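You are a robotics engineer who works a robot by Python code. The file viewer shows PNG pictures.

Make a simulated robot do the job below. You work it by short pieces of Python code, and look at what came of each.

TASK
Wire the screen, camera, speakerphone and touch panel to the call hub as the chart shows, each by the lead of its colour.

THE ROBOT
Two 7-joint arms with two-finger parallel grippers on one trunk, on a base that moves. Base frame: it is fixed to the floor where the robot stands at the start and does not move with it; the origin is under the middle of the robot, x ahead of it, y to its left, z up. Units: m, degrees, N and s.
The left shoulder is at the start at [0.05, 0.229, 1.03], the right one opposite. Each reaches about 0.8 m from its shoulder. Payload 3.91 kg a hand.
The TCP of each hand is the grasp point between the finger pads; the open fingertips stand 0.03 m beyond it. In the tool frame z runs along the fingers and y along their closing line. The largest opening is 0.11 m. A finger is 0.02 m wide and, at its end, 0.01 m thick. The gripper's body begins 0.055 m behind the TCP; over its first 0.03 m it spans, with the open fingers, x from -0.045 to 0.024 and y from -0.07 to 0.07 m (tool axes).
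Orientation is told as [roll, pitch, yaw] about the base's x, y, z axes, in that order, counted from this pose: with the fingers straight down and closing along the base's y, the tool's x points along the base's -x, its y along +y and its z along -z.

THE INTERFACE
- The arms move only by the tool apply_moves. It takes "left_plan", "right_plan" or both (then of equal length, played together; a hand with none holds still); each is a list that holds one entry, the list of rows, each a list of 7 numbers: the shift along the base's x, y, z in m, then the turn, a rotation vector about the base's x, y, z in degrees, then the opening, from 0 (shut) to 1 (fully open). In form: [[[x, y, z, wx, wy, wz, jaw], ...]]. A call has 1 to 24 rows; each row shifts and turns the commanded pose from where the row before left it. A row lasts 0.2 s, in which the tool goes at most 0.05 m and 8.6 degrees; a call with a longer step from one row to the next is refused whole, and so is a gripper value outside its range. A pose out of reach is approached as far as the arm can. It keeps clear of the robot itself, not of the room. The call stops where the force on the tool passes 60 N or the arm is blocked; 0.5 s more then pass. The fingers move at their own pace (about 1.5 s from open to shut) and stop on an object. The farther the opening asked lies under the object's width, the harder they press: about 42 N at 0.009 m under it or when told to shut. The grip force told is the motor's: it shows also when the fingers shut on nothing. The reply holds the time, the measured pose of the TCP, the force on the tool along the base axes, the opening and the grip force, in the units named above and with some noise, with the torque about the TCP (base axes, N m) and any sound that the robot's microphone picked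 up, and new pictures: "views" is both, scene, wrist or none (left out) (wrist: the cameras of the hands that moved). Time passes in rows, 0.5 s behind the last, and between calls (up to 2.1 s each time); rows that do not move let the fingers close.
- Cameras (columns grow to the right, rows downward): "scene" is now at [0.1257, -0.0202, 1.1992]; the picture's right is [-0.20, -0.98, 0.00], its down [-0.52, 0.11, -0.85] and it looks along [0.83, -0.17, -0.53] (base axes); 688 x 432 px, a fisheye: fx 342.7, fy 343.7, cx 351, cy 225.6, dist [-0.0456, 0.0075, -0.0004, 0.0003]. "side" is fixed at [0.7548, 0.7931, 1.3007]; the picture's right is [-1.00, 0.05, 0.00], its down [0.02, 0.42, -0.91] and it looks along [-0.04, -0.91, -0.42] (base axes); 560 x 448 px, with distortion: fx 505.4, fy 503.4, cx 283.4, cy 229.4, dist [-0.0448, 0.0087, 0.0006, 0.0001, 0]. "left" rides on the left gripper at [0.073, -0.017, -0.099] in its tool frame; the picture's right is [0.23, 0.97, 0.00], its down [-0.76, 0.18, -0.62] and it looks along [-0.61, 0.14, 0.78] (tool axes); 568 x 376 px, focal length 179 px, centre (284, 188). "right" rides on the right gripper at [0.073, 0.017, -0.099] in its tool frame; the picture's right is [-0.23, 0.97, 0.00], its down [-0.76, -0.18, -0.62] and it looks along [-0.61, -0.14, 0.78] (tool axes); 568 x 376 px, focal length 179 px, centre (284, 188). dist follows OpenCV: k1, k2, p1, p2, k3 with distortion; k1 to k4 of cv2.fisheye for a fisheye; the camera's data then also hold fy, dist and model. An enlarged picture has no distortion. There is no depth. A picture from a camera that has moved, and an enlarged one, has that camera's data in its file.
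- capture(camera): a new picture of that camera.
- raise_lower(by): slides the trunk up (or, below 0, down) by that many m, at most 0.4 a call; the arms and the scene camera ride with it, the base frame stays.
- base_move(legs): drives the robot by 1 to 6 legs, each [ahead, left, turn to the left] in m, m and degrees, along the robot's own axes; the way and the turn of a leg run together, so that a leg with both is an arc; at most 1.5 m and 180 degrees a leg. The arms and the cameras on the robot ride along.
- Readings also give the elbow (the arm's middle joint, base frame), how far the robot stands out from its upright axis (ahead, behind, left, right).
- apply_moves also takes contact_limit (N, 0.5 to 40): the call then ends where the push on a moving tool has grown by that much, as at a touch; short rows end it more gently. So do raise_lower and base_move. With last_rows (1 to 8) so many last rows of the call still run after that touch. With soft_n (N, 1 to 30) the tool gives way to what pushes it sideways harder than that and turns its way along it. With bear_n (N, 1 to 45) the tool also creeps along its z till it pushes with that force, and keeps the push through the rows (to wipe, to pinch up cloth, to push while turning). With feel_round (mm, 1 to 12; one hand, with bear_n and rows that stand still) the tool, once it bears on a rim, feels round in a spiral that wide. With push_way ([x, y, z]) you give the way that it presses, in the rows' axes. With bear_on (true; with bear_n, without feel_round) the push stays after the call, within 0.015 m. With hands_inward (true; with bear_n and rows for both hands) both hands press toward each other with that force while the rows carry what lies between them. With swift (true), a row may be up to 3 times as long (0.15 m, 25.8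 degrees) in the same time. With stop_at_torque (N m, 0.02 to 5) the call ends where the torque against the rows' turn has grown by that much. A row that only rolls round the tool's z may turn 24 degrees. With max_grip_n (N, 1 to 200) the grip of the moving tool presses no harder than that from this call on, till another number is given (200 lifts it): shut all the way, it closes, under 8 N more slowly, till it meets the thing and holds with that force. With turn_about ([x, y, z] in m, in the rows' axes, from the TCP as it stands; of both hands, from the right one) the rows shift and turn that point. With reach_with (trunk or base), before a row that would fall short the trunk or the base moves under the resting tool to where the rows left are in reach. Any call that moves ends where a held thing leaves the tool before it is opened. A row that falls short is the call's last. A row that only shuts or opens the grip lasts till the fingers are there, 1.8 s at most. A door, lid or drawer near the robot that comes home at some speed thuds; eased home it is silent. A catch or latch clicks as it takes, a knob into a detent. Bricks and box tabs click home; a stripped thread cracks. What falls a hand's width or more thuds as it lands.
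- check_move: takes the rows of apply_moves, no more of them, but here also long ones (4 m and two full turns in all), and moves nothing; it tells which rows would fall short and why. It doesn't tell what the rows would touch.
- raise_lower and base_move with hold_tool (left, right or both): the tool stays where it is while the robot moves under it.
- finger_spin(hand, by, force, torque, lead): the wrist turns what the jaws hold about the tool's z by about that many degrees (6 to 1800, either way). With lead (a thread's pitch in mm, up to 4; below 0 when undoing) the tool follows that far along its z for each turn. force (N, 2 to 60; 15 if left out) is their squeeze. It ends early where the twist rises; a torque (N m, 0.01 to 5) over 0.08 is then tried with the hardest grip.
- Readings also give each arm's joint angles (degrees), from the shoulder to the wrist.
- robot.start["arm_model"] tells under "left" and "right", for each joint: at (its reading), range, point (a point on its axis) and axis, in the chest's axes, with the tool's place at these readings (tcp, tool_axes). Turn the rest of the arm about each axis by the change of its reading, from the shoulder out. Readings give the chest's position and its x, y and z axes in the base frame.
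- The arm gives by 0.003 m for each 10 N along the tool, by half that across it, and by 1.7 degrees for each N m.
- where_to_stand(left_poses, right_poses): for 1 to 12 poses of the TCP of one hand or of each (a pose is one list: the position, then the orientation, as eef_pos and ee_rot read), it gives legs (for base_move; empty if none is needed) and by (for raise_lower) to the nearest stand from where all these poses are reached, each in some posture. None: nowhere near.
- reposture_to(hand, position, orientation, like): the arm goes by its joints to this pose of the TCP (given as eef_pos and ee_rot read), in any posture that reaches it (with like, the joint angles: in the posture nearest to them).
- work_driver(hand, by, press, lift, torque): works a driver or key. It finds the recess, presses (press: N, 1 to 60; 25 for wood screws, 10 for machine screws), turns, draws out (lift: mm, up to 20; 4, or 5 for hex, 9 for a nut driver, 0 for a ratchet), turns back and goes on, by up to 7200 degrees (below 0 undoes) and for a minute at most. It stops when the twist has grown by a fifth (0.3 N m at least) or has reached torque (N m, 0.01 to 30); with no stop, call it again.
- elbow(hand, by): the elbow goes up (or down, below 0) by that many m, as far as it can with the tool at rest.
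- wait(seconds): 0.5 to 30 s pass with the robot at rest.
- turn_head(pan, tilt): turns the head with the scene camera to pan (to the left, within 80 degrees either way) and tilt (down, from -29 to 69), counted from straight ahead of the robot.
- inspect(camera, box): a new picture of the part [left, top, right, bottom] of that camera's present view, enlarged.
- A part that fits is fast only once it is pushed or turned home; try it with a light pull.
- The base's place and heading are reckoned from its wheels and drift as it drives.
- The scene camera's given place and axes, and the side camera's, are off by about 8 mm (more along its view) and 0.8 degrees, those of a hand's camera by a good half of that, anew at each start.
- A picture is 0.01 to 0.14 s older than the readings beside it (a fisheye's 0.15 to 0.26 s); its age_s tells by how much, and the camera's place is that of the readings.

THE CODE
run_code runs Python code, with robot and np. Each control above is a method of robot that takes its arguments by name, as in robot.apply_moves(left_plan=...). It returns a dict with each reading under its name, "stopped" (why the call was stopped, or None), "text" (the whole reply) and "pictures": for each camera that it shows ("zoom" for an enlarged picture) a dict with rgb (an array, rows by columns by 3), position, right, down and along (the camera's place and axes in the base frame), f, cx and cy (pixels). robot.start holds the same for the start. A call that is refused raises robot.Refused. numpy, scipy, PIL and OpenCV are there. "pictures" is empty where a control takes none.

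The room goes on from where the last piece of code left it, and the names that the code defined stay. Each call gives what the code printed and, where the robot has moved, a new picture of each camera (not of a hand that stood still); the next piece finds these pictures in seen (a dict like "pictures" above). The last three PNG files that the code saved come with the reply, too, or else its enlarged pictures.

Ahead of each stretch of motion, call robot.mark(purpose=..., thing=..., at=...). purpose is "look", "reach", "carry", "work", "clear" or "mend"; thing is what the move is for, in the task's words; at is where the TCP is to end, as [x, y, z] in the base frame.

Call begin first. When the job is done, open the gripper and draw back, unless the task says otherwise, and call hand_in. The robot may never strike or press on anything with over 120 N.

Request:
begin()

```text
The code runs in /workdir/runs/start0.
t: 0.0
left_eef_pos: [0.411, 0.0656, 1.0599]
left_ee_rot: [0.0, -0.1, 0.2]
left_force: [-0.9, 0.4, 0.5]
left_moment: [0.03, 0.04, 0.03]
left_width: 0.11
left_grasp_force: 0.1
left_joint angles: [113.0, 23.0, -79.0, 91.6, -67.2, 108.4, -105.4]
left_elbow: [0.3175, 0.3328, 1.1485]
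right_eef_pos: [0.3535, -0.2201, 1.0808]
right_ee_rot: [0.0, 0.0, 0.0]
right_force: [-0.5, -0.5, 0.9]
right_moment: [0.01, -0.04, 0.0]
right_width: 0.1102
right_grasp_force: 0.1
right_joint angles: [118.9, 51.4, -77.9, 108.8, -59.2, 115.2, -113.5]
right_elbow: [0.2336, -0.4606, 1.1344]
trunk travel left (down, up): [-0.25, 0.253]
robot x, y, heading: [-0.0021, -0.0026, -0.1]
stands out: [0.457, 0.295, 0.396, 0.525]
chest position: [-0.001, -0.0005, 1.0292]
chest axes: [[1.0, 0.0, 0.0], [0.0, 1.0, 0.0], [0.0, 0.0, 1.0]]
head pan, tilt: [-11.8, 32.0]
at 0 s; pictures: scene, right, left, side
```

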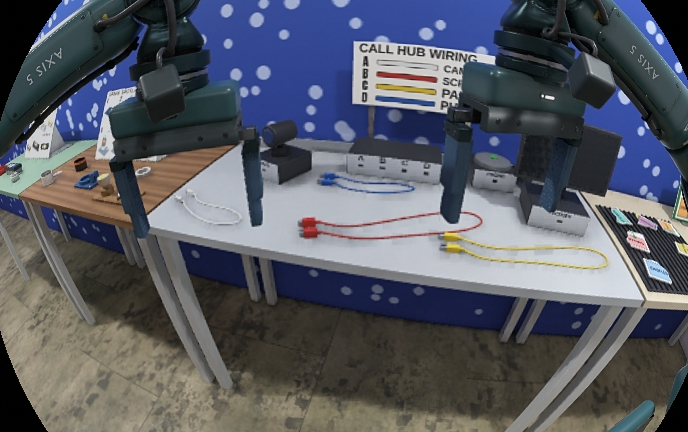

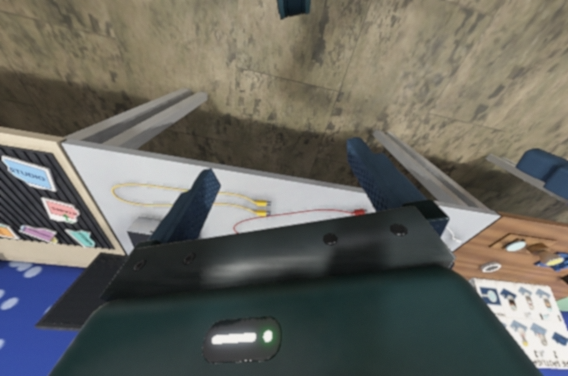

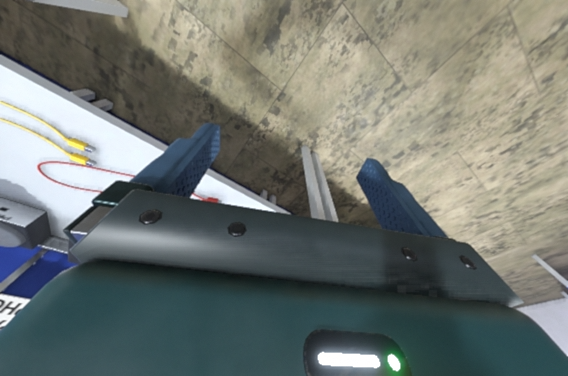

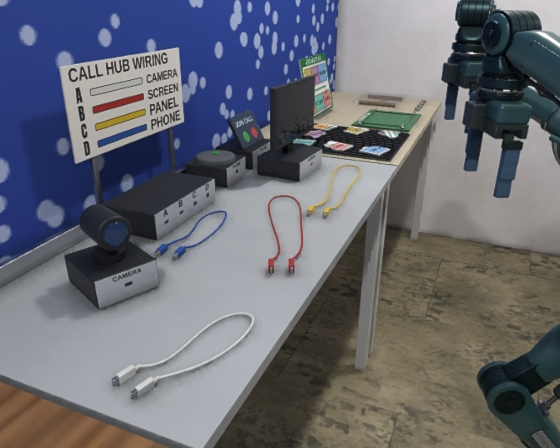

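```python
import pprint
s=robot.start
print(s.keys())
for k,v in s['pictures'].items():
    print(k,{a:(b if a!='rgb' else b.shape) for a,b in v.items()})
pprint.pprint(s['arm_model'])
r=robot.inspect(camera='side',box=[50,40,200,170])
r=robot.inspect(camera='side',box=[50,160,240,320])
r=robot.inspect(camera='side',box=[180,70,370,230])
```

```text
dict_keys(['stopped', 'text', 't', 'left_eef_pos', 'left_ee_rot', 'left_force', 'left_moment', 'left_width', 'left_grasp_force', 'left_joint angles', 'left_elbow', 'right_eef_pos', 'right_ee_rot', 'right_force', 'right_moment', 'right_width', 'right_grasp_force', 'right_joint angles', 'right_elbow', 'trunk travel left (down, up)', 'robot x, y, heading', 'stands out', 'chest position', 'chest axes', 'head pan, tilt', 'pictures', 'arm_model'])
scene {'position': array([ 0.1257, -0.0202,  1.1992]), 'right': array([-0.2044, -0.9789,  0.    ]), 'down': array([-0.5189,  0.1084, -0.848 ]), 'along': array([ 0.83  , -0.1734, -0.5301]), 'f': 342.7, 'cx': 351.0, 'cy': 225.6, 'fy': 343.7, 'dist': array([-0.0456,  0.0075, -0.0004,  0.0003]), 'model': 'fisheye', 'age_s': 0.228, 'rgb': (432, 688, 3)}
right {'position': array([ 0.2794, -0.2034,  1.1814]), 'right': array([ 2.279e-01,  9.736e-01, -2.000e-04]), 'down': array([ 0.7614, -0.1781,  0.6233]), 'along': array([ 0.6068, -0.1422, -0.782 ]), 'f': 179.4, 'cx': 284.0, 'cy': 188.0, 'age_s': 0.116, 'rgb': (376, 568, 3)}
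left {'position': array([0.3394, 0.0481, 1.1595]), 'right': array([-2.276e-01,  9.738e-01,  8.000e-04]), 'down': array([0.7617, 0.1776, 0.6231]), 'along': array([ 0.6065,  0.1425, -0.7821]), 'f': 179.4, 'cx': 284.0, 'cy': 188.0, 'age_s': 0.126, 'rgb': (376, 568, 3)}
side {'position': array([0.7548, 0.7931, 1.3007]), 'right': array([-0.9989,  0.0468,  0.    ]), 'down': array([ 0.0196,  0.4174, -0.9085]), 'along': array([-0.0425, -0.9075, -0.4179]), 'f': 505.4, 'cx': 283.4, 'cy': 229.4, 'fy': 503.4, 'dist': array([-0.0448,  0.0087,  0.0006,  0.0001,  0.    ]), 'model': 'radial', 'age_s': 0.102, 'rgb': (448, 560, 3)}
{'left': {'at': [112.97, 23.01, -78.98, 91.65, -67.16, 108.35, -105.44],
          'axis': [[0.0, -1.0, 0.0],
                   [-0.3903, 0.0, 0.9207],
                   [-0.8474, -0.3909, -0.3592],
                   [0.4519, -0.176, -0.8745],
                   [-0.2542, 0.9143, -0.3154],
                   [0.9634, 0.2679, 0.0002],
                   [-0.0003, 0.0005, 1.0]],
          'point': [[0.05, 0.1646, 0.0],
                    [0.05, 0.229, 0.0],
                    [0.1288, 0.2654, 0.0334],
                    [0.3183, 0.3321, 0.1179],
                    [0.3598, 0.2516, 0.1555],
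                    [0.4116, 0.0651, 0.2199],
                    [0.4116, 0.0651, 0.1649]],
          'range': [[-66.0, 170.0],
                    [-23.0, 147.0],
                    [-147.0, 147.0],
                    [2.0, 144.0],
                    [-164.0, 164.0],
                    [-115.0, 115.0],
                    [-172.0, 172.0]],
          'slides': [False, False, False, False, False, False, False],
          'tcp': [0.4117, 0.065, 0.0299],
          'tool_axes': [[-1.0, -0.0017, -0.0003],
                        [-0.0017, 1.0, -0.0005],
                        [0.0003, -0.0005, -1.0]]},
 'right': {'at': [118.85, 51.37, -77.91, 108.84, -59.21, 115.16, -113.5],
           'axis': [[0.0, -1.0, 0.0],
                    [0.4826, 0.0, -0.8759],
                    [0.5468, -0.7812, 0.3012],
                    [-0.6152, -0.1308, 0.7774],
                    [0.3609, 0.83, 0.4252],
                    [-0.917, 0.3988, -0.0001],
                    [0.0001, 0.0, -1.0]],
           'point': [[0.05, -0.1646, 0.0],
                     [0.05, -0.229, 0.0],
                     [0.1008, -0.3017, 0.028],
                     [0.2309, -0.459, 0.1044],
                     [0.2795, -0.3901, 0.1545],
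                     [0.3531, -0.2208, 0.2413],
                     [0.3532, -0.2208, 0.1863]],
           'range': [[-66.0, 170.0],
                     [-23.0, 147.0],
                     [-147.0, 147.0],
                     [2.0, 144.0],
                     [-164.0, 164.0],
                     [-115.0, 115.0],
                     [-172.0, 172.0]],
           'slides': [False, False, False, False, False, False, False],
           'tcp': [0.3532, -0.2208, 0.0513],
           'tool_axes': [[-1.0, 0.0, -0.0001],
                         [0.0, 1.0, 0.0],
                         [0.0001, 0.0, -1.0]]}}
at 0 s; pictures: 002_zoom.png, 003_zoom.png, 004_zoom.png
```

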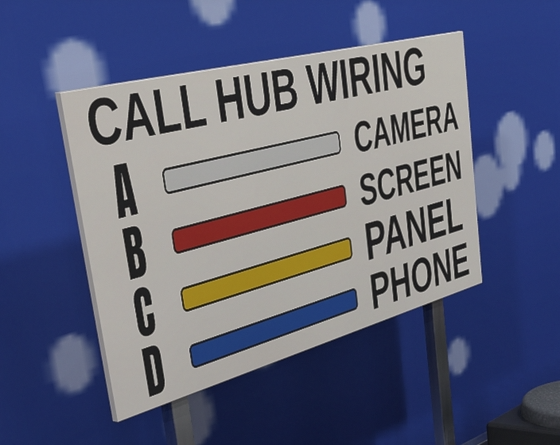

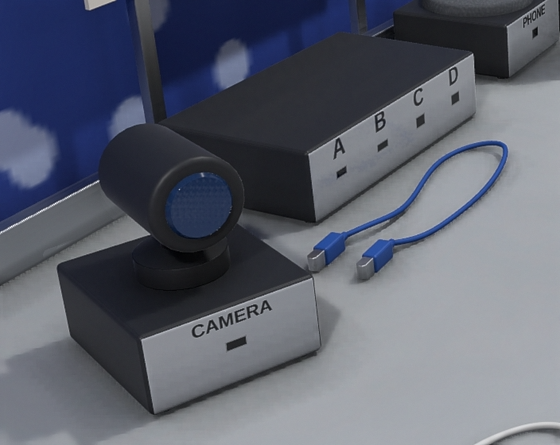

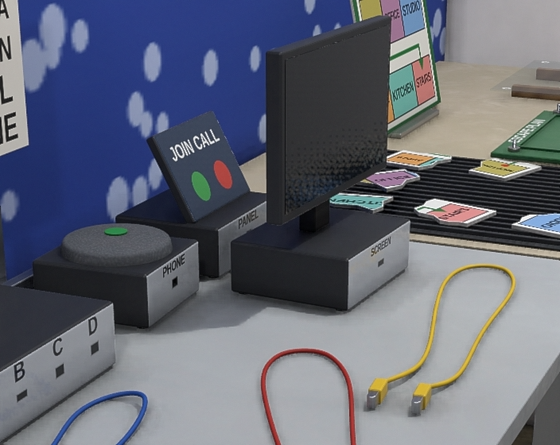

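```python
from PIL import Image
def save(img,name): Image.fromarray(img).save(name)
Z={}
def zoom(cam,box,name):
    r=robot.inspect(camera=cam,box=box); Z[name]=r['pictures']['zoom']; return Z[name]
for n,b in dict(sw=[95,345,185,415],sr=[245,235,315,291],sb=[140,225,210,281],sy=[285,180,355,236],sh=[145,175,225,239],sc=[90,255,170,319]).items(): zoom('side',b,n)
print({k:v for k,v in Z['sw'].items() if k!='rgb'}, Z['sw']['rgb'].shape)
save(np.hstack([Z['sw']['rgb'][:430],Z['sr']['rgb'][:430]]),'a.png')
save(np.hstack([Z['sb']['rgb'][:430],Z['sy']['rgb'][:430]]),'b.png')
save(np.hstack([Z['sh']['rgb'][:430],Z['sc']['rgb'][:430]]),'c.png')
```

```text
{'position': array([0.7548, 0.7931, 1.3007]), 'right': array([-0.9989,  0.0468,  0.    ]), 'down': array([ 0.0196,  0.4174, -0.9085]), 'along': array([-0.0425, -0.9075, -0.4179]), 'f': 3081.4, 'cx': 1162.2, 'cy': -706.9, 'age_s': 0.102} (445, 560, 3)
at 0 s; pictures: a.png, b.png, c.png
```

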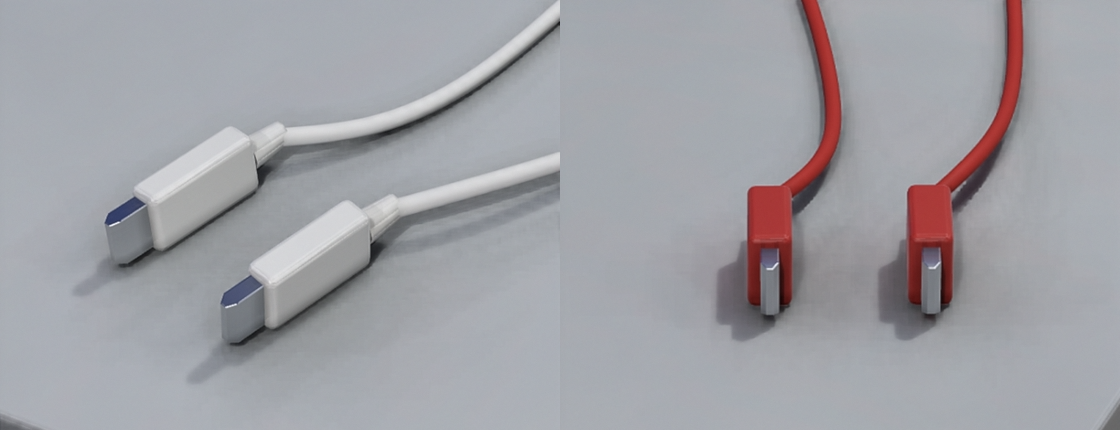

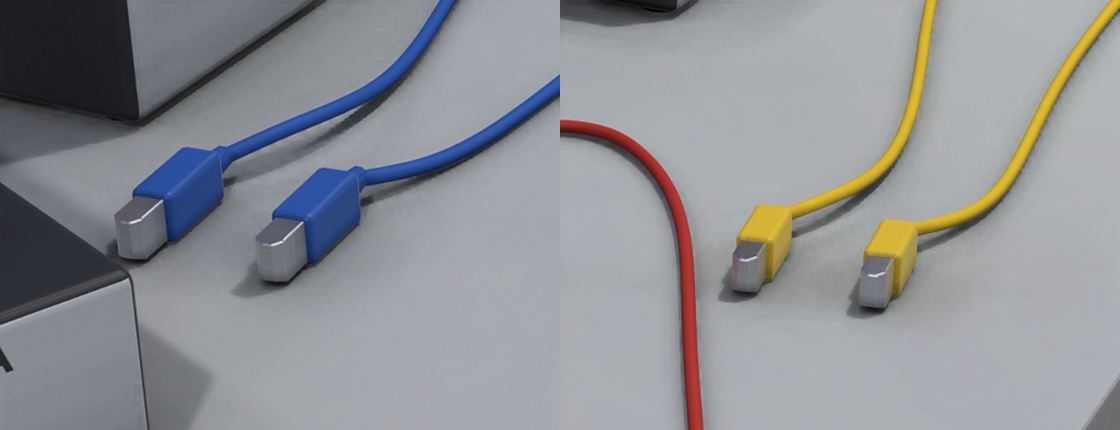

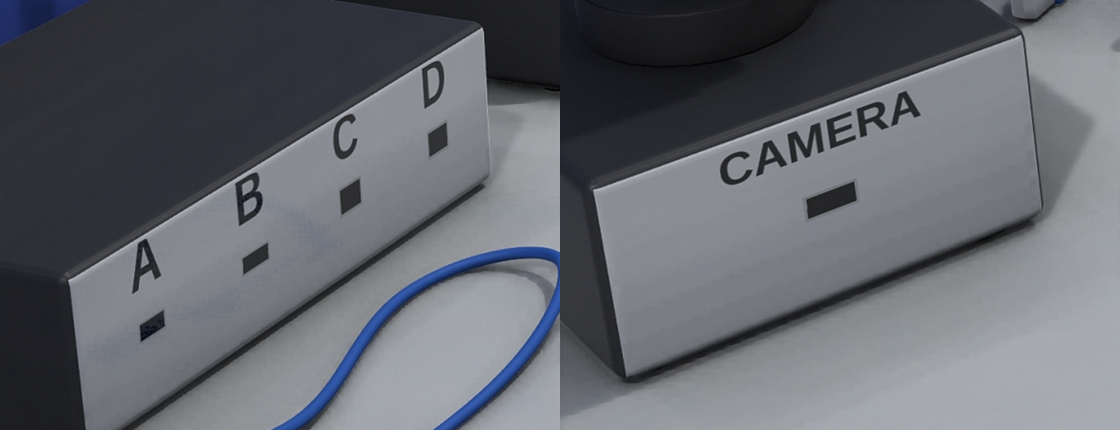

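```python
for n,b in dict(hw=[160,175,260,238],hr=[280,200,360,250],hb=[305,135,455,205],hy=[420,220,500,270],hc=[235,110,335,190],hs=[460,130,620,245]).items(): zoom('scene',b,n)
for n in ['hw','hr','hb','hy','hc','hs']: print(n,Z[n]['rgb'].shape,{k:v for k,v in Z[n].items() if k!='rgb'})
def stack(a,b):
    A=Z[a]['rgb'];B=Z[b]['rgb'];h=max(A.shape[0],B.shape[0])
    o=np.zeros((h,A.shape[1]+B.shape[1],3),np.uint8);o[:A.shape[0],:A.shape[1]]=A;o[:B.shape[0],A.shape[1]:]=B;return o
save(stack('hw','hr'),'a.png');save(stack('hb','hy'),'b.png');save(stack('hc','hs'),'c.png')
```

```text
hw (688, 688, 3) {'position': array([ 0.1257, -0.0202,  1.1992]), 'right': array([-0.2044, -0.9789,  0.    ]), 'down': array([-0.5189,  0.1084, -0.848 ]), 'along': array([ 0.83  , -0.1734, -0.5301]), 'f': 1873.4, 'cx': 1199.3, 'cy': 464.0, 'age_s': 0.228}
hr (688, 688, 3) {'position': array([ 0.1257, -0.0202,  1.1992]), 'right': array([-0.2044, -0.9789,  0.    ]), 'down': array([-0.5189,  0.1084, -0.848 ]), 'along': array([ 0.83  , -0.1734, -0.5301]), 'f': 2566.5, 'cx': 580.6, 'cy': 348.4, 'age_s': 0.228}
hb (688, 688, 3) {'position': array([ 0.1257, -0.0202,  1.1992]), 'right': array([-0.2044, -0.9789,  0.    ]), 'down': array([-0.5189,  0.1084, -0.848 ]), 'along': array([ 0.83  , -0.1734, -0.5301]), 'f': 1487.9, 'cx': 206.6, 'cy': 597.8, 'age_s': 0.228}
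hy (688, 688, 3) {'position': array([ 0.1257, -0.0202,  1.1992]), 'right': array([-0.2044, -0.9789,  0.    ]), 'down': array([-0.5189,  0.1084, -0.848 ]), 'along': array([ 0.83  , -0.1734, -0.5301]), 'f': 2566.5, 'cx': -524.7, 'cy': 186.2, 'age_s': 0.228}
hc (688, 688, 3) {'position': array([ 0.1257, -0.0202,  1.1992]), 'right': array([-0.2044, -0.9789,  0.    ]), 'down': array([-0.5189,  0.1084, -0.848 ]), 'along': array([ 0.83  , -0.1734, -0.5301]), 'f': 2121.1, 'cx': 787.3, 'cy': 845.2, 'age_s': 0.228}
hs (688, 688, 3) {'position': array([ 0.1257, -0.0202,  1.1992]), 'right': array([-0.2044, -0.9789,  0.    ]), 'down': array([-0.5189,  0.1084, -0.848 ]), 'along': array([ 0.83  , -0.1734, -0.5301]), 'f': 905.9, 'cx': -300.0, 'cy': 484.9, 'age_s': 0.228}
at 0 s; pictures: a.png, b.png, c.png
```

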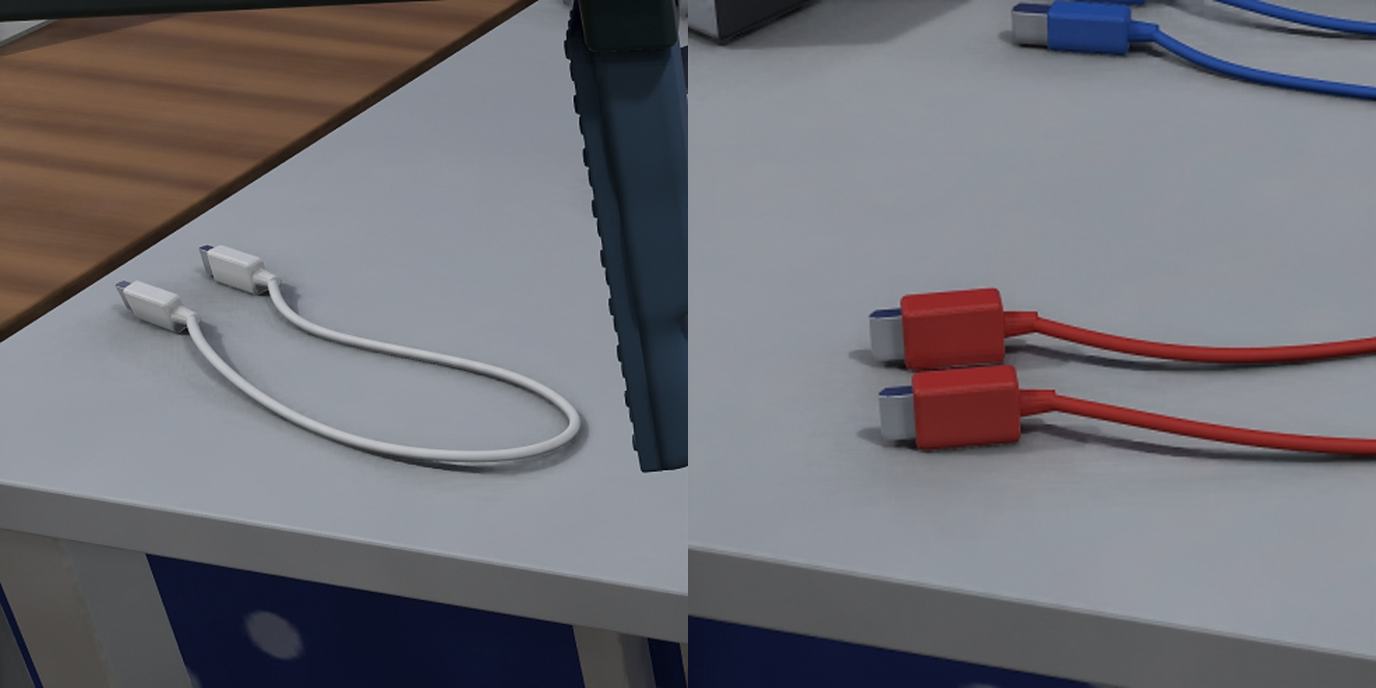

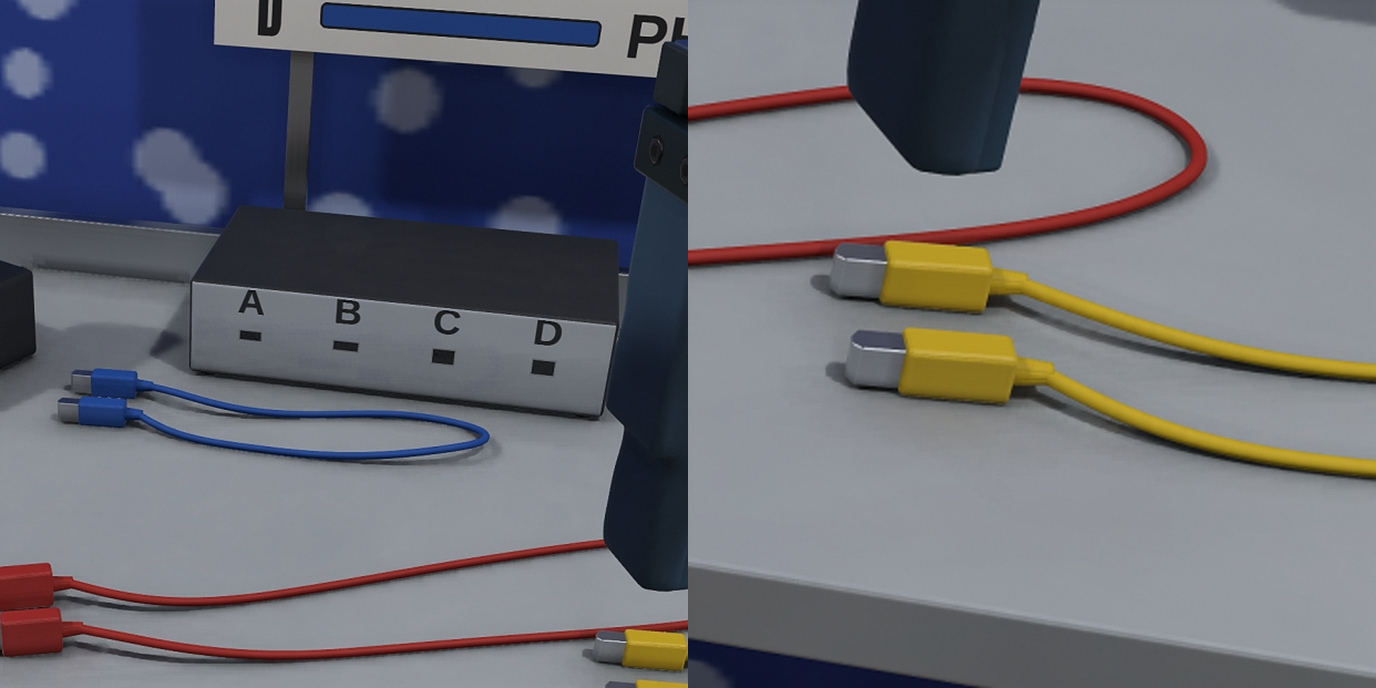

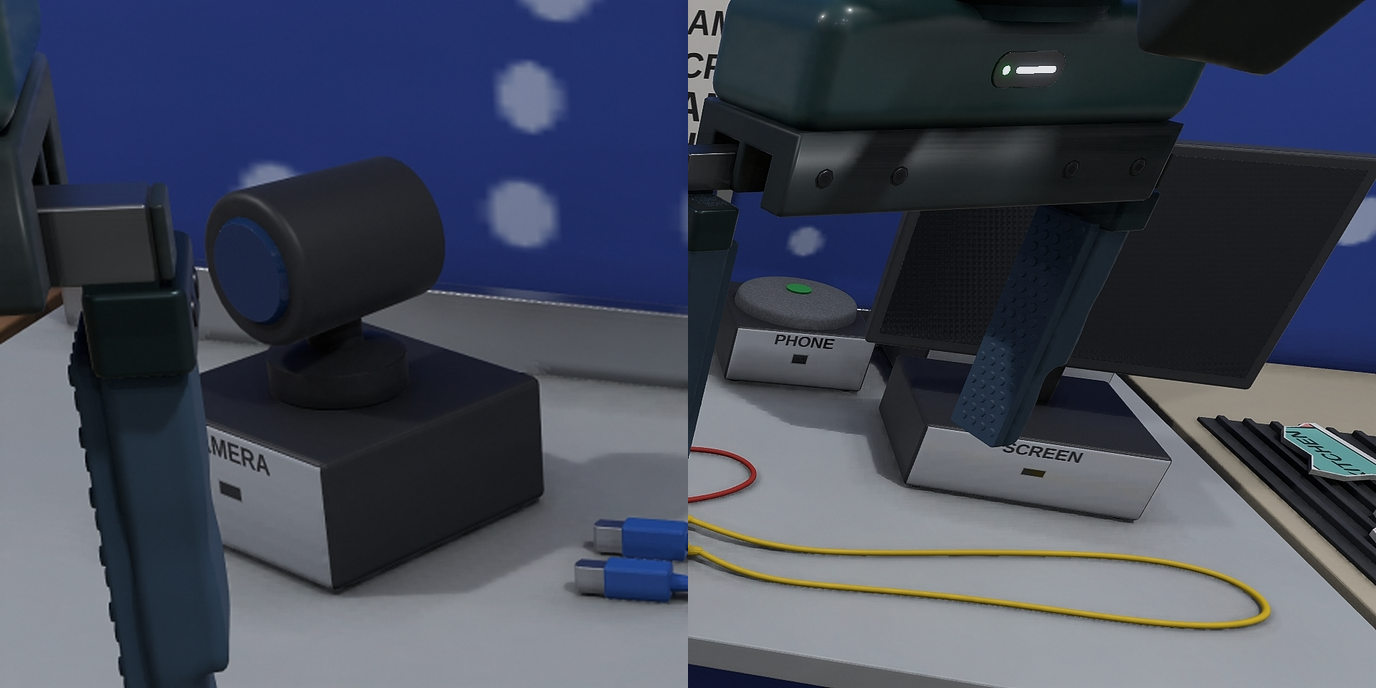

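```python
np.set_printoptions(precision=4,suppress=True,linewidth=160)
import cv2
def ray(p,u,v):
    fy=p.get('fy',p['f'])
    x=(u-p['cx'])/p['f'];y=(v-p['cy'])/fy
    if p.get('model')=='fisheye':
        x,y=cv2.fisheye.undistortPoints(np.array([[[x,y]]],float),np.eye(3),np.array(p['dist'],float))[0,0]
    elif 'dist' in p:
        x,y=cv2.undistortPoints(np.array([[[x,y]]],float),np.eye(3),np.array(p['dist'],float))[0,0]
    d=np.array(p['right'])*x+np.array(p['down'])*y+np.array(p['along'])
    return np.array(p['position']),d/np.linalg.norm(d)
def tri(*obs):
    A=np.zeros((3,3));b=np.zeros(3);R=[]
    for p,u,v in obs:
        o,d=ray(p,u,v);M=np.eye(3)-np.outer(d,d);A+=M;b+=M@o;R.append((o,M))
    X=np.linalg.solve(A,b)
    return X,[round(float(np.linalg.norm(M@(X-o))),4) for o,M in R]
def onz(p,u,v,z):
    o,d=ray(p,u,v);return o+d*(z-o[2])/d[2]
def proj(p,X):
    d=np.array(X)-p['position'];z=d@p['along']
    x,y=d@p['right']/z,d@p['down']/z
    if p.get('model')=='fisheye':
        x,y=cv2.fisheye.distortPoints(np.array([[[x,y]]],float),np.eye(3),np.array(p['dist'],float))[0,0]
    return np.array([p['cx']+p['f']*x,p['cy']+p.get('fy',p['f'])*y])
for n,a,b in [('A',(152,326),(250,335)),('B',(256,258),(346,346)),('C',(350,196),(443,357)),('D',(438,138),(543,368)),('TL',(68,278),(193,282)),('TR',(483,28),(615,324)),('BR',(488,182),(602,413))]:
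    print(n,*tri((Z['sh'],*a),(Z['hb'],*b)))
for n,a,b in [('cam',(272,199),(231,492)),('TR',(462,33),(322,467)),('BR',(482,215),(333,588))]:
    print(n,*tri((Z['sc'],*a),(Z['hc'],*b)))
# plugs: top-face centres
print('w far',*tri((Z['sw'],192,162),(Z['hw'],235,253)))
print('w near',*tri((Z['sw'],307,237),(Z['hw'],152,290)))
print('r far',*tri((Z['sr'],210,211),(Z['hr'],263,297)))
print('r near',*tri((Z['sr'],370,210),(Z['hr'],276,374)))
print('b far',*tri((Z['sb'],178,172),(Z['hb'],115,374)))
print('b near',*tri((Z['sb'],316,194),(Z['hb'],104,403)))
print('y far',*tri((Z['sy'],205,224),(Z['hy'],248,254)))
print('y near',*tri((Z['sy'],331,238),(Z['hy'],270,341)))
zoom('side',[215,140,335,200],'ss');zoom('side',[205,140,275,196],'sp');zoom('side',[260,135,330,191],'ss2')
```

```text
A [ 0.9618 -0.2227  0.8543] [0.0023, 0.0023]
B [ 0.9364 -0.2766  0.8536] [0.0031, 0.0031]
C [ 0.9113 -0.3298  0.8531] [0.0039, 0.0039]
D [ 0.8858 -0.3831  0.853 ] [0.0047, 0.0047]
TL [ 0.9789 -0.1906  0.8846] [0.0024, 0.0024]
TR [ 0.8709 -0.4169  0.883 ] [0.0043, 0.0043]
BR [ 0.8729 -0.4182  0.8242] [0.0026, 0.0026]
cam [0.9847 0.0374 0.8553] [0.0004, 0.0004]
TR [ 0.9425 -0.0018  0.8798] [0.0005, 0.0005]
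BR [ 0.9426 -0.0002  0.8269] [0.0003, 0.0003]
w far [0.9449 0.2426 0.8402] [0.0007, 0.0007]
w near [0.9141 0.2689 0.8405] [0.0002, 0.0002]
r far [ 0.7374 -0.0595  0.8387] [0.002, 0.002]
r near [ 0.6985 -0.0589  0.8381] [0.0021, 0.0021]
b far [ 0.9588 -0.1379  0.8366] [0.0017, 0.0017]
b near [ 0.9217 -0.1256  0.8354] [0.0019, 0.0019]
y far [ 0.6342 -0.3344  0.8322] [0.0047, 0.0047]
y near [ 0.5969 -0.322   0.8321] [0.0046, 0.0046]
at 0 s; pictures: 017_zoom.png, 018_zoom.png, 019_zoom.png
```

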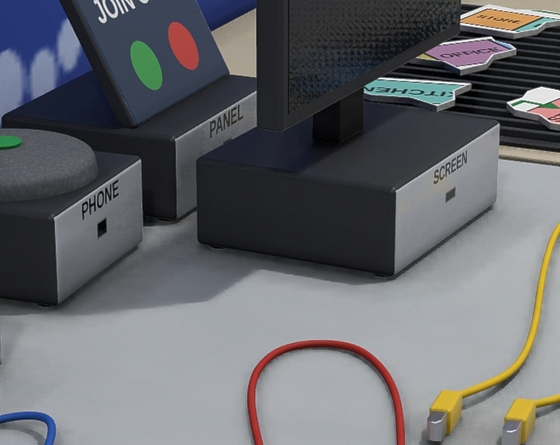

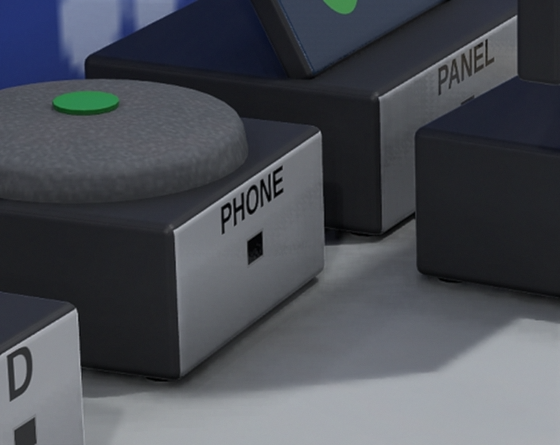

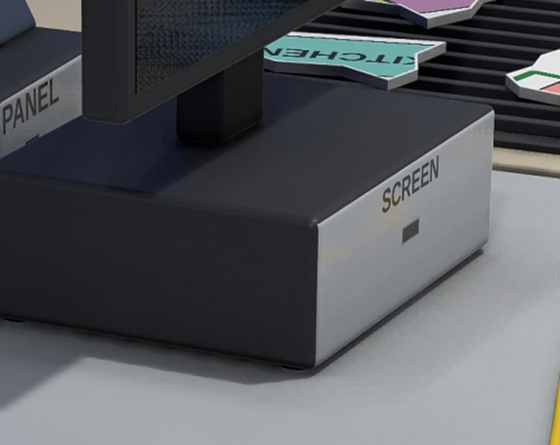

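```python
print('phone',*tri((Z['sp'],255,248),(Z['hs'],111,359)))
print('ph TL',*tri((Z['sp'],174,227),(Z['hs'],47,327)))
print('ph BL',*tri((Z['sp'],181,376),(Z['hs'],38,378)))
print('ph BR',*tri((Z['sp'],324,274),(Z['hs'],172,389)))
print('scr',*tri((Z['ss2'],411,231),(Z['hs'],345,473)))
print('scr BL',*tri((Z['ss2'],315,366),(Z['hs'],219,485)))
print('scr BR',*tri((Z['ss2'],487,245),(Z['hs'],446,518)))
print('scr TR',*tri((Z['ss2'],493,110),(Z['hs'],482,460)))
print('scr backBL',*tri((Z['ss'],198,241),(Z['hs'],191,410)))
for n,p,uv,z in [('panel BL','sp',(381,233),0.822),('panel TL','sp',(381,96),0.877),('panel TR','ss',(256,92),0.877),('panel back TL','sp',(85,62),0.877),('panel sock','sp',(467,103),0.853),('ph BL','sp',(181,376),0.822),('ph TL','sp',(174,227),0.877),('scrBL','ss2',(315,366),0.822)]:
    print(n,onz(Z[p],*uv,z))
S=robot.start['pictures']['scene'];D=robot.start['pictures']['side']
for uv in [(148,224),(640,301),(586,198),(238,146)]: print('table',onz(S,*uv,0.82))
for uv in [(220,446),(397,167),(0,378)]: print('table side',onz(D,*uv,0.82))
# top-down map
def topdown(p,z=0.82,x0=0.35,x1=1.3,y0=-0.95,y1=0.5,res=0.00125):
    xs=np.arange(x1,x0,-res);ys=np.arange(y1,y0,-res)
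    X,Y=np.meshgrid(xs,ys,indexing='ij');P=np.stack([X,Y,np.full_like(X,z)],-1)-p['position']
    zz=P@p['along'];x=P@p['right']/zz;y=P@p['down']/zz
    if p.get('model')=='fisheye':
        r=np.hypot(x,y);t=np.arctan(r);k=p['dist'];td=t*(1+k[0]*t**2+k[1]*t**4+k[2]*t**6+k[3]*t**8);x=x*td/r;y=y*td/r
    elif 'dist' in p:
        k=p['dist'];r2=x*x+y*y;s=1+k[0]*r2+k[1]*r2*r2;x=x*s;y=y*s
    u=p['cx']+p['f']*x;v=p['cy']+p.get('fy',p['f'])*y
    u[zz<0]=-1
    im=cv2.remap(p['rgb'],u.astype(np.float32),v.astype(np.float32),cv2.INTER_CUBIC)
    im=np.ascontiguousarray(im)
    for gx in np.arange(np.ceil(x0*10)/10,x1,0.1):
        r=int((x1-gx)/res);cv2.line(im,(0,r),(im.shape[1],r),(0,255,0),1);cv2.putText(im,'%.1f'%gx,(2,r-2),0,0.5,(255,255,0),1)
    for gy in np.arange(np.ceil(y0*10)/10,y1,0.1):
        c=int((y1-gy)/res);cv2.line(im,(c,0),(c,im.shape[0]),(0,255,0),1);cv2.putText(im,'%.1f'%gy,(c+2,14),0,0.5,(255,255,0),1)
    return im
save(topdown(S),'a.png');save(topdown(D),'b.png')
```

```text
phone [ 0.8204 -0.5638  0.8523] [0.0065, 0.0065]
ph TL [ 0.8446 -0.5052  0.8794] [0.0063, 0.0063]
ph BL [ 0.8448 -0.5075  0.8258] [0.0057, 0.0057]
ph BR [ 0.7983 -0.621   0.8244] [0.0053, 0.0053]
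scr [ 0.6034 -0.6222  0.85  ] [0.0084, 0.0084]
scr BL [ 0.6438 -0.5539  0.8225] [0.0077, 0.0077]
scr BR [ 0.5666 -0.6884  0.8236] [0.008, 0.008]
scr TR [ 0.5656 -0.6922  0.8753] [0.0089, 0.0089]
scr backBL [ 0.7626 -0.6164  0.8239] [0.0085, 0.0085]
panel BL [ 0.7793 -0.6936  0.822 ]
panel TL [ 0.7779 -0.6922  0.877 ]
panel TR [ 0.7238 -0.8057  0.877 ]
panel back TL [ 0.8945 -0.7458  0.877 ]
panel sock [ 0.7447 -0.7646  0.853 ]
ph BL [ 0.8481 -0.5343  0.822 ]
ph TL [ 0.8479 -0.5328  0.877 ]
scrBL [ 0.6445 -0.5773  0.822 ]
table [0.8279 0.3393 0.82  ]
table [ 0.323  -0.6528  0.82  ]
table [ 0.7279 -0.88    0.82  ]
table [1.3439 0.1502 0.82  ]
table side [0.8095 0.3595 0.82  ]
table side [ 0.3289 -0.7028  0.82  ]
table side [1.126  0.2299 0.82  ]
at 0 s; pictures: a.png, b.png
```

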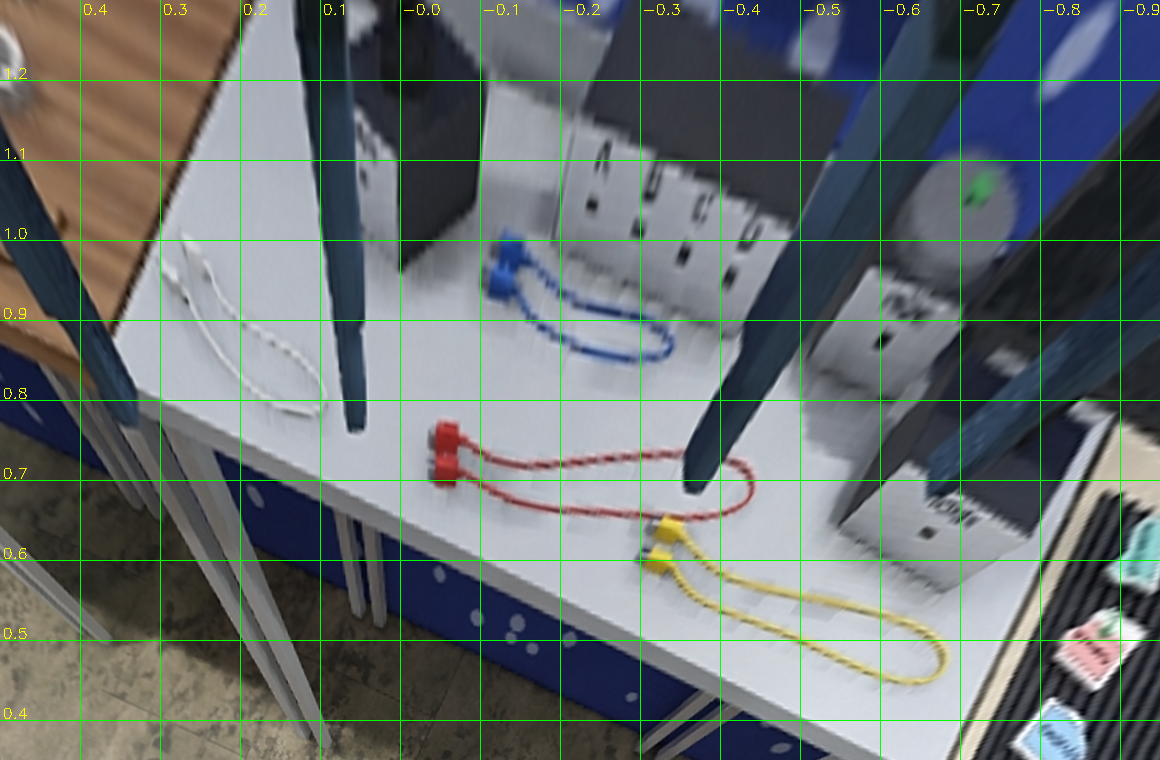

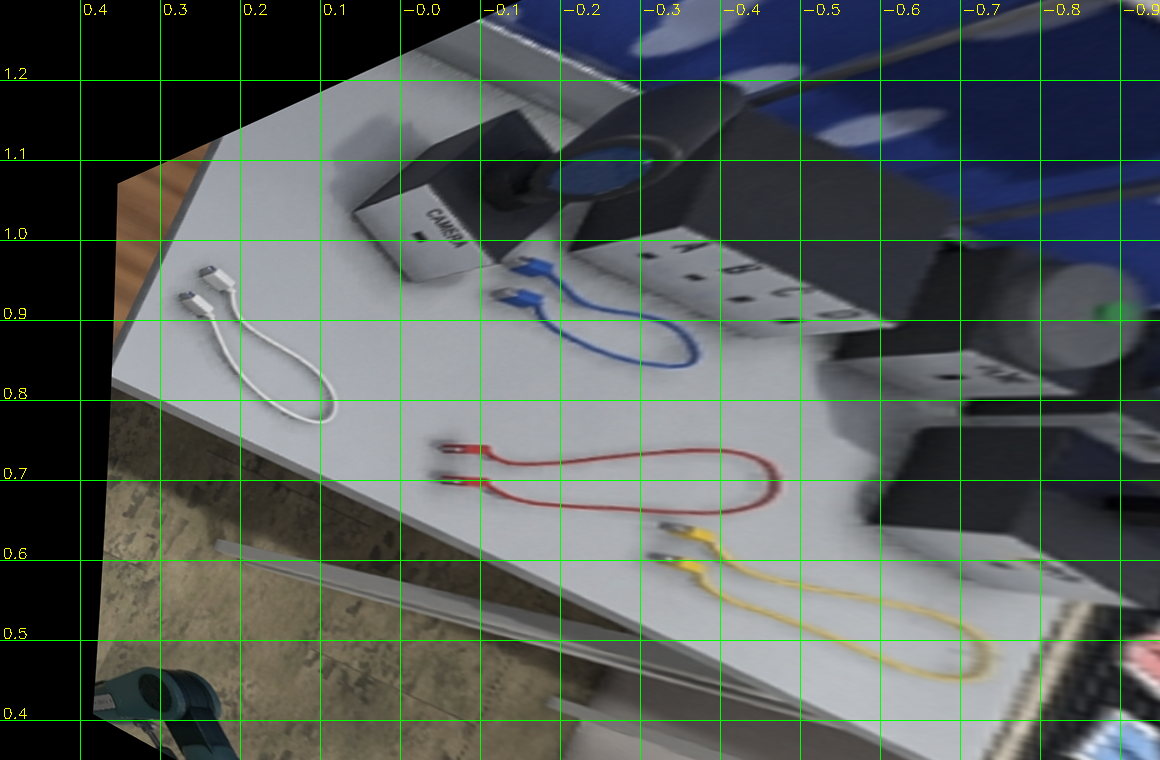

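```python
a=zoom('side',[330,150,560,448],'body')
b=zoom('side',[420,0,560,210],'hands')
c=zoom('scene',[420,60,620,240],'rh')
th=np.radians(-25.5)
n_=np.array([np.cos(th),np.sin(th),0]);l_=np.array([-np.sin(th),np.cos(th),0])
def T(u,v,z): return u*n_+v*l_+np.array([0,0,z])
def Ti(p): return np.array([p@n_,p@l_,p[2]])
print(robot.where_to_stand(left_poses=[list(T(0.925,0.28,0.852))+[0,0,-25.5-90]],right_poses=[list(T(0.93,0.035,0.87))+[0,-30,-25.5],list(T(0.95,-0.156,0.87))+[0,-30,-25.5]]))
for uv in [(500,385),(478,385),(500,362),(559,335),(559,370)]:
    o,d=ray(D,*uv);print(uv,[ (o+d*(y-o[1])/d[1]).round(3) for y in (0.1,0)])
```

```text
{'stopped': None, 'text': 'legs: [[0.45, -0.075, 0.0], [0.0, 0.0, -15.0]]\nby: 0.0', 'legs': [[0.45, -0.075, 0.0], [0.0, 0.0, -15.0]], 'by': 0.0, 'pictures': {}}
(500, 385) [array([0.325, 0.1  , 0.658]), array([ 0.263, -0.   ,  0.565])]
(478, 385) [array([0.367, 0.1  , 0.66 ]), array([ 0.311, -0.   ,  0.568])]
(500, 362) [array([0.335, 0.1  , 0.712]), array([0.275, 0.   , 0.627])]
(559, 335) [array([0.238, 0.1  , 0.767]), array([ 0.164, -0.   ,  0.689])]
(559, 370) [array([0.219, 0.1  , 0.687]), array([0.141, 0.   , 0.599])]
at 0 s; pictures: scene, side, 020_zoom.png, 021_zoom.png, 022_zoom.png
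```

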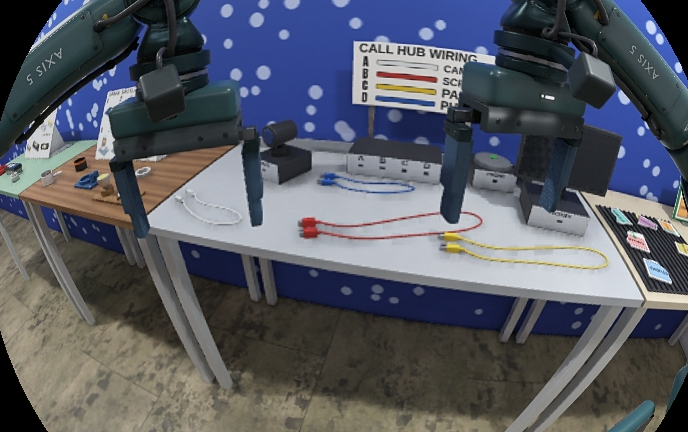

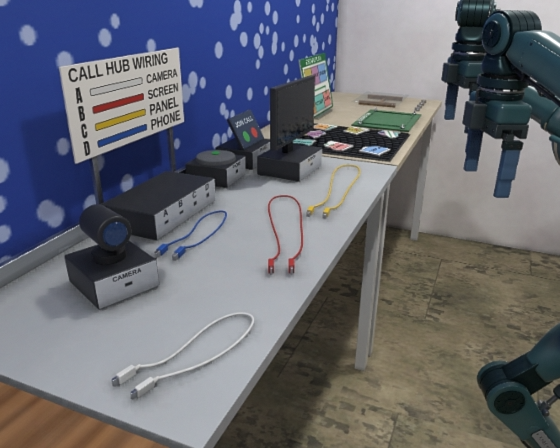

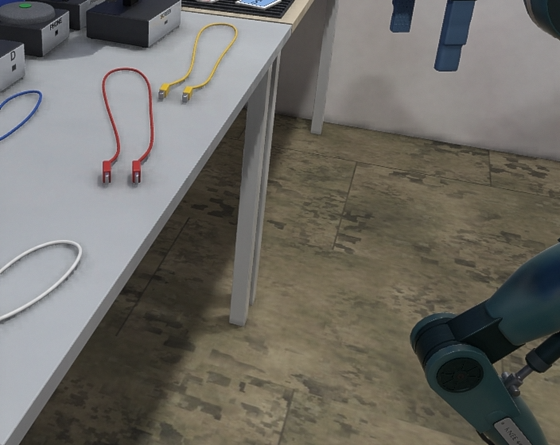

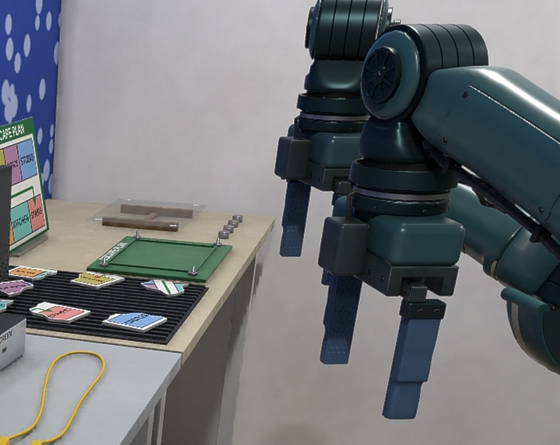

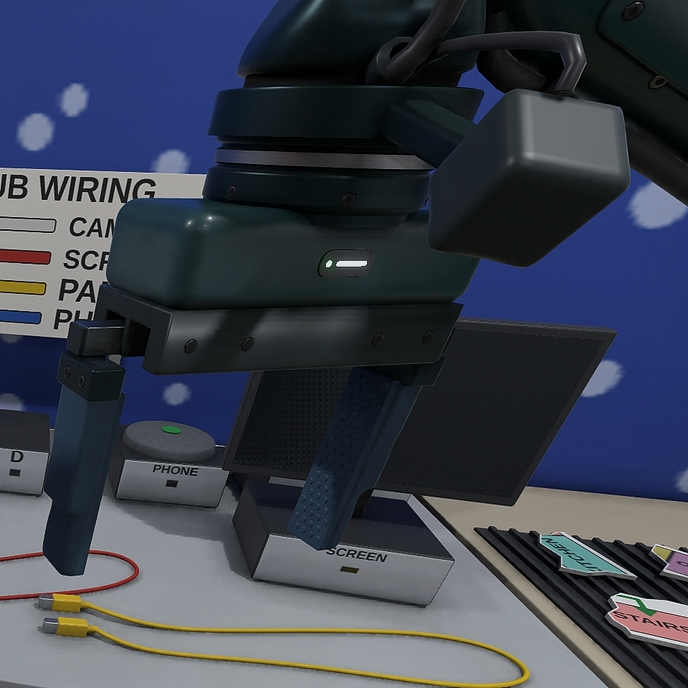

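```python
from scipy.spatial.transform import Rotation as Rot, Slerp
from scipy.optimize import least_squares
AM=robot.start['arm_model']
R0=np.diag([-1.,1,-1])
def rpy2R(e): return Rot.from_euler('xyz',e,degrees=True).as_matrix()@R0
def R2rpy(R): return Rot.from_matrix(R@R0).as_euler('xyz',degrees=True)
def rv(ax,deg):
    ax=np.array(ax,float);return Rot.from_rotvec(ax/np.linalg.norm(ax)*np.radians(deg)).as_matrix()
def fk(h,q,pts=False):
    m=AM[h];R=np.eye(3);p=np.zeros(3);P=[]
    for i in range(7):
        ax=np.array(m['axis'][i]);pt=np.array(m['point'][i])
        P.append(R@pt+p)
        a=np.radians(q[i]-m['at'][i]);k=ax/np.linalg.norm(ax);K=np.array([[0,-k[2],k[1]],[k[2],0,-k[0]],[-k[1],k[0],0]])
        Ri=np.eye(3)+np.sin(a)*K+(1-np.cos(a))*K@K
        p=R@(pt-Ri@pt)+p;R=R@Ri
    out=(R@np.array(m['tcp'])+p,R@np.array(m['tool_axes']).T)
    return out+(np.array(P),) if pts else out
def ik(h,p,R,q0,w=0.02):
    rg=np.array(AM[h]['range']);q0=np.clip(q0,rg[:,0]+1,rg[:,1]-1)
    def f(q):
        a,B=fk(h,q);return np.r_[(a-p)*1000,Rot.from_matrix(B@R.T).as_rotvec()*300,w*(q-q0)]
    r=least_squares(f,q0,bounds=(rg[:,0],rg[:,1]),max_nfev=60)
    q=r.x;return q,np.linalg.norm(r.fun[:6]),np.minimum(q-rg[:,0],rg[:,1]-q).min()
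def frame(z,x):
    z=np.array(z,float);z/=np.linalg.norm(z);x=np.array(x,float);x=x-z*(x@z);x/=np.linalg.norm(x);return np.c_[x,np.cross(z,x),z]
def Rins(a,up,g=45):
    g=np.radians(g);return frame(np.sin(g)*a-np.cos(g)*up,a)
def follow(h,q,p1,R1,n=8,via=None):
    p0,Ra=fk(h,q);dv=Rot.from_matrix(R1@Ra.T).as_rotvec() if via is None else via;mm=999;ee=0
    for s in np.linspace(0,1,n+1)[1:]:
        q,e,m=ik(h,p0+(p1-p0)*s,Rot.from_rotvec(dv*s).as_matrix()@Ra,q);mm=min(mm,m);ee=max(ee,e)
    return q,ee,mm
X=np.array([1.,0,0]);Y=np.array([0,1.,0]);Zv=np.array([0,0,1.])
for zc in (1.03,1.13):
    C=np.array([0.35,0.05,zc]);print('chest',C)
    qr=np.array([70,35,-60,70,-40,60,0.])
    for nme,u,v in [('A',.964,.2125),('D',.964,.035),('phone',.983,-.156),('screen',.812,-.3),('panel',.99,-.35)]:
        q,e,m=ik('right',np.array([u-0.05,v,0.87])-C,Rins(X,Zv),qr);print(nme,q.round(0),round(e,1),round(m),'elbow',fk('right',q,1)[2][3]+C)
    for sg in (1,-1):
      for nme,u,v,hd in [('blue',.925,.28,98),('red',.67,.25,115),('yel',.7,-.02,98)]:
        a=rv(Zv,hd)@X
        q,e,m=ik('left',np.array([u,v,0.853])-C,frame(-Zv,sg*a),np.array([70,35,-60,70,-40,80,90.*sg]));print(sg,nme,q.round(0),round(e,1),round(m),'elbow',fk('left',q,1)[2][3]+C)
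```

```text
chest [0.35 0.05 1.03]
A [  93.  -16. -100.   61. -127.   75.   86.] 0.0 7 elbow [ 0.6915 -0.0723  1.0438]
D [  80.   17.  -83.   96. -143.   85.   78.] 0.0 21 elbow [ 0.6975 -0.2532  0.9799]
phone [  69.   46.  -68.  106. -140.   75.   57.] 0.0 24 elbow [ 0.6158 -0.3895  0.9548]
screen [  65.   95.  -72.  137. -131.   54.   57.] 0.0 7 elbow [ 0.3967 -0.4896  1.0382]
panel [  66.   68.  -64.   95. -120.   54.   31.] 0.0 44 elbow [ 0.5262 -0.4591  0.9839]
1 blue [ 90.  34. -88.  69. -90.  92. 133.] 0.0 23 elbow [0.6681 0.4359 1.0328]
1 red [ 143.   42. -147.  130.  -64.   57.  172.] 28.8 0 elbow [0.557  0.4782 1.2095]
1 yel [ 134.  -12. -129.  100.  -39.   48.  172.] 0.0 0 elbow [0.6235 0.2015 1.2314]
-1 blue [ 90.  34. -88.  69. -90.  92. -47.] 0.0 23 elbow [0.6681 0.4359 1.0328]
-1 red [ 76.  58. -71. 135. -91. 100.  11.] 0.0 9 elbow [0.5773 0.5311 0.991 ]
-1 yel [ 94.   4. -91. 100. -86.  88.  14.] 0.0 27 elbow [0.71   0.2803 1.0507]
chest [0.35 0.05 1.13]
A [  80.  -18. -104.   55. -138.   69.   89.] 0.0 5 elbow [ 0.6833 -0.0629  1.0774]
D [  66.   16.  -83.   92. -157.   79.   78.] 0.0 7 elbow [ 0.6781 -0.248   1.0099]
phone [  54.   43.  -65.  101. -152.   66.   58.] 0.0 12 elbow [ 0.5967 -0.3786  0.9959]
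screen [  49.   89.  -78.  132. -157.   45.   73.] 0.0 7 elbow [ 0.422  -0.4886  1.1164]
panel [  51.   64.  -61.   91. -130.   44.   35.] 0.0 34 elbow [ 0.5247 -0.45    1.0431]
1 blue [ 81.  33. -91.  66. -95.  82. 132.] 0.0 33 elbow [0.6683 0.4299 1.0878]
1 red [  24.   42.  -35.  132. -125.  115.  172.] 7.4 0 elbow [0.5097 0.4794 0.9195]
1 yel [  45.   -3.  -62.   96. -138.  115.  172.] 13.7 0 elbow [0.6237 0.2459 0.9169]
-1 blue [ 81.  33. -91.  66. -95.  82. -48.] 0.0 33 elbow [0.6683 0.4299 1.0878]
-1 red [  57.   57.  -73.  132. -111.   93.    7.] 0.0 12 elbow [0.5578 0.5287 1.0337]
-1 yel [  76.    4.  -92.   97. -104.   89.   12.] 0.0 26 elbow [0.7013 0.2803 1.0543]
at 0 s; pictures: none, as the robot has not moved
```

```python
a=zoom('side',[215,70,335,190],'disp')
print(a['rgb'].shape)
b=zoom('scene',[470,110,630,240],'disp2')
save(stack('disp','disp2'),'a.png')
```

```text
(445, 560, 3)
at 0 s; pictures: a.png
```

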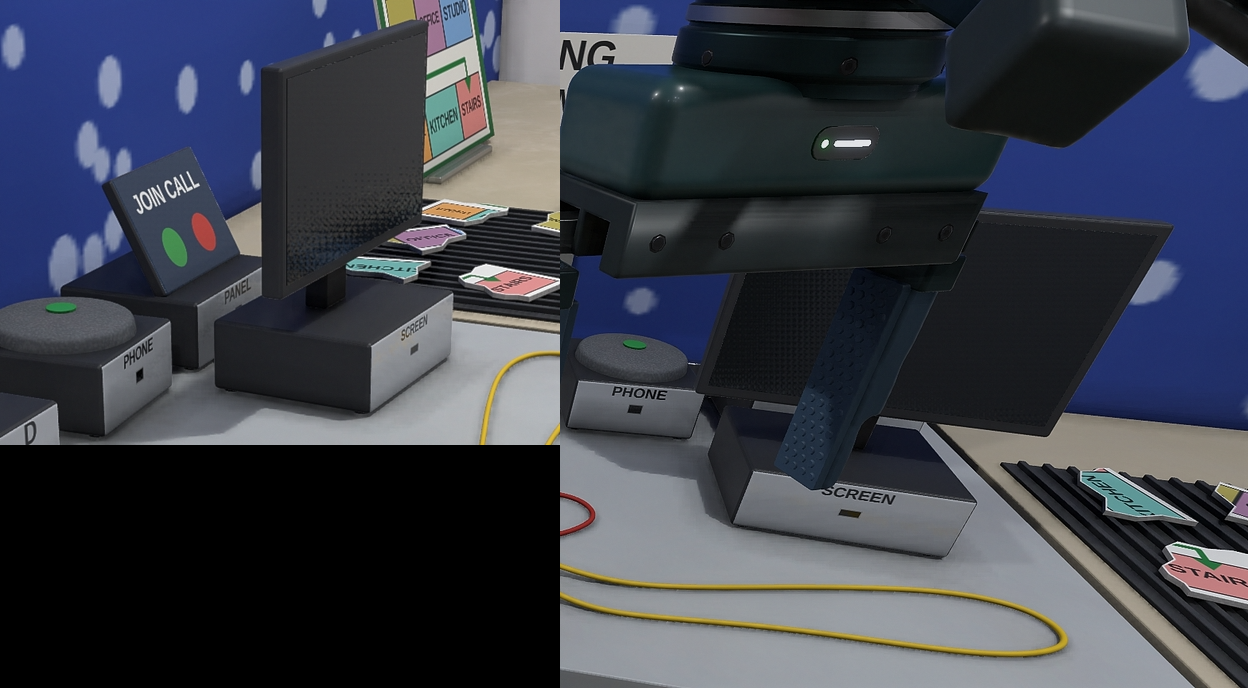

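```python
for n,a,b in [('disp TR',(428,22),(1171-560,226)),('disp BR',(423,228),(1047-560,436)),('disp BL',(277,298),(697-560,391)),('base backL bottom',(215,385),(709-560,460)),('base FL',(370,412),(733-560,526)),('base FR top',(452,288),(976-560,502)),('sock',(414,349),(849-560,514)),('phone sock',(140,375),(635-560,409)),('ph BR',(171,387),(691-560,437))]:
    p,e=tri((Z['disp'],*a),(Z['disp2'],*b));print(n,Ti(p),e)
print(Ti(onz(Z['disp'],198,368,0.826)),Ti(onz(Z['disp'],215,385,0.826)),Ti(onz(Z['disp'],171,387,0.826)))
```

```text
disp TR [ 0.859  -0.4413  1.079 ] [0.0108, 0.0108]
disp BR [ 0.8554 -0.4343  0.9149] [0.0073, 0.0073]
disp BL [ 0.8785 -0.1791  0.9179] [0.007, 0.007]
base backL bottom [ 0.9544 -0.2304  0.8216] [0.0106, 0.0106]
base FL [ 0.819  -0.2224  0.8222] [0.0082, 0.0082]
base FR top [ 0.8086 -0.3816  0.8775] [0.011, 0.011]
sock [ 0.8127 -0.3017  0.85  ] [0.0087, 0.0087]
phone sock [ 0.983  -0.1561  0.8526] [0.0066, 0.0066]
ph BR [ 0.9888 -0.2177  0.8242] [0.0058, 0.0058]
[ 0.9974 -0.2809  0.826 ] [ 0.9653 -0.2463  0.826 ] [ 0.9957 -0.228   0.826 ]
at 0 s; pictures: none, as the robot has not moved
```

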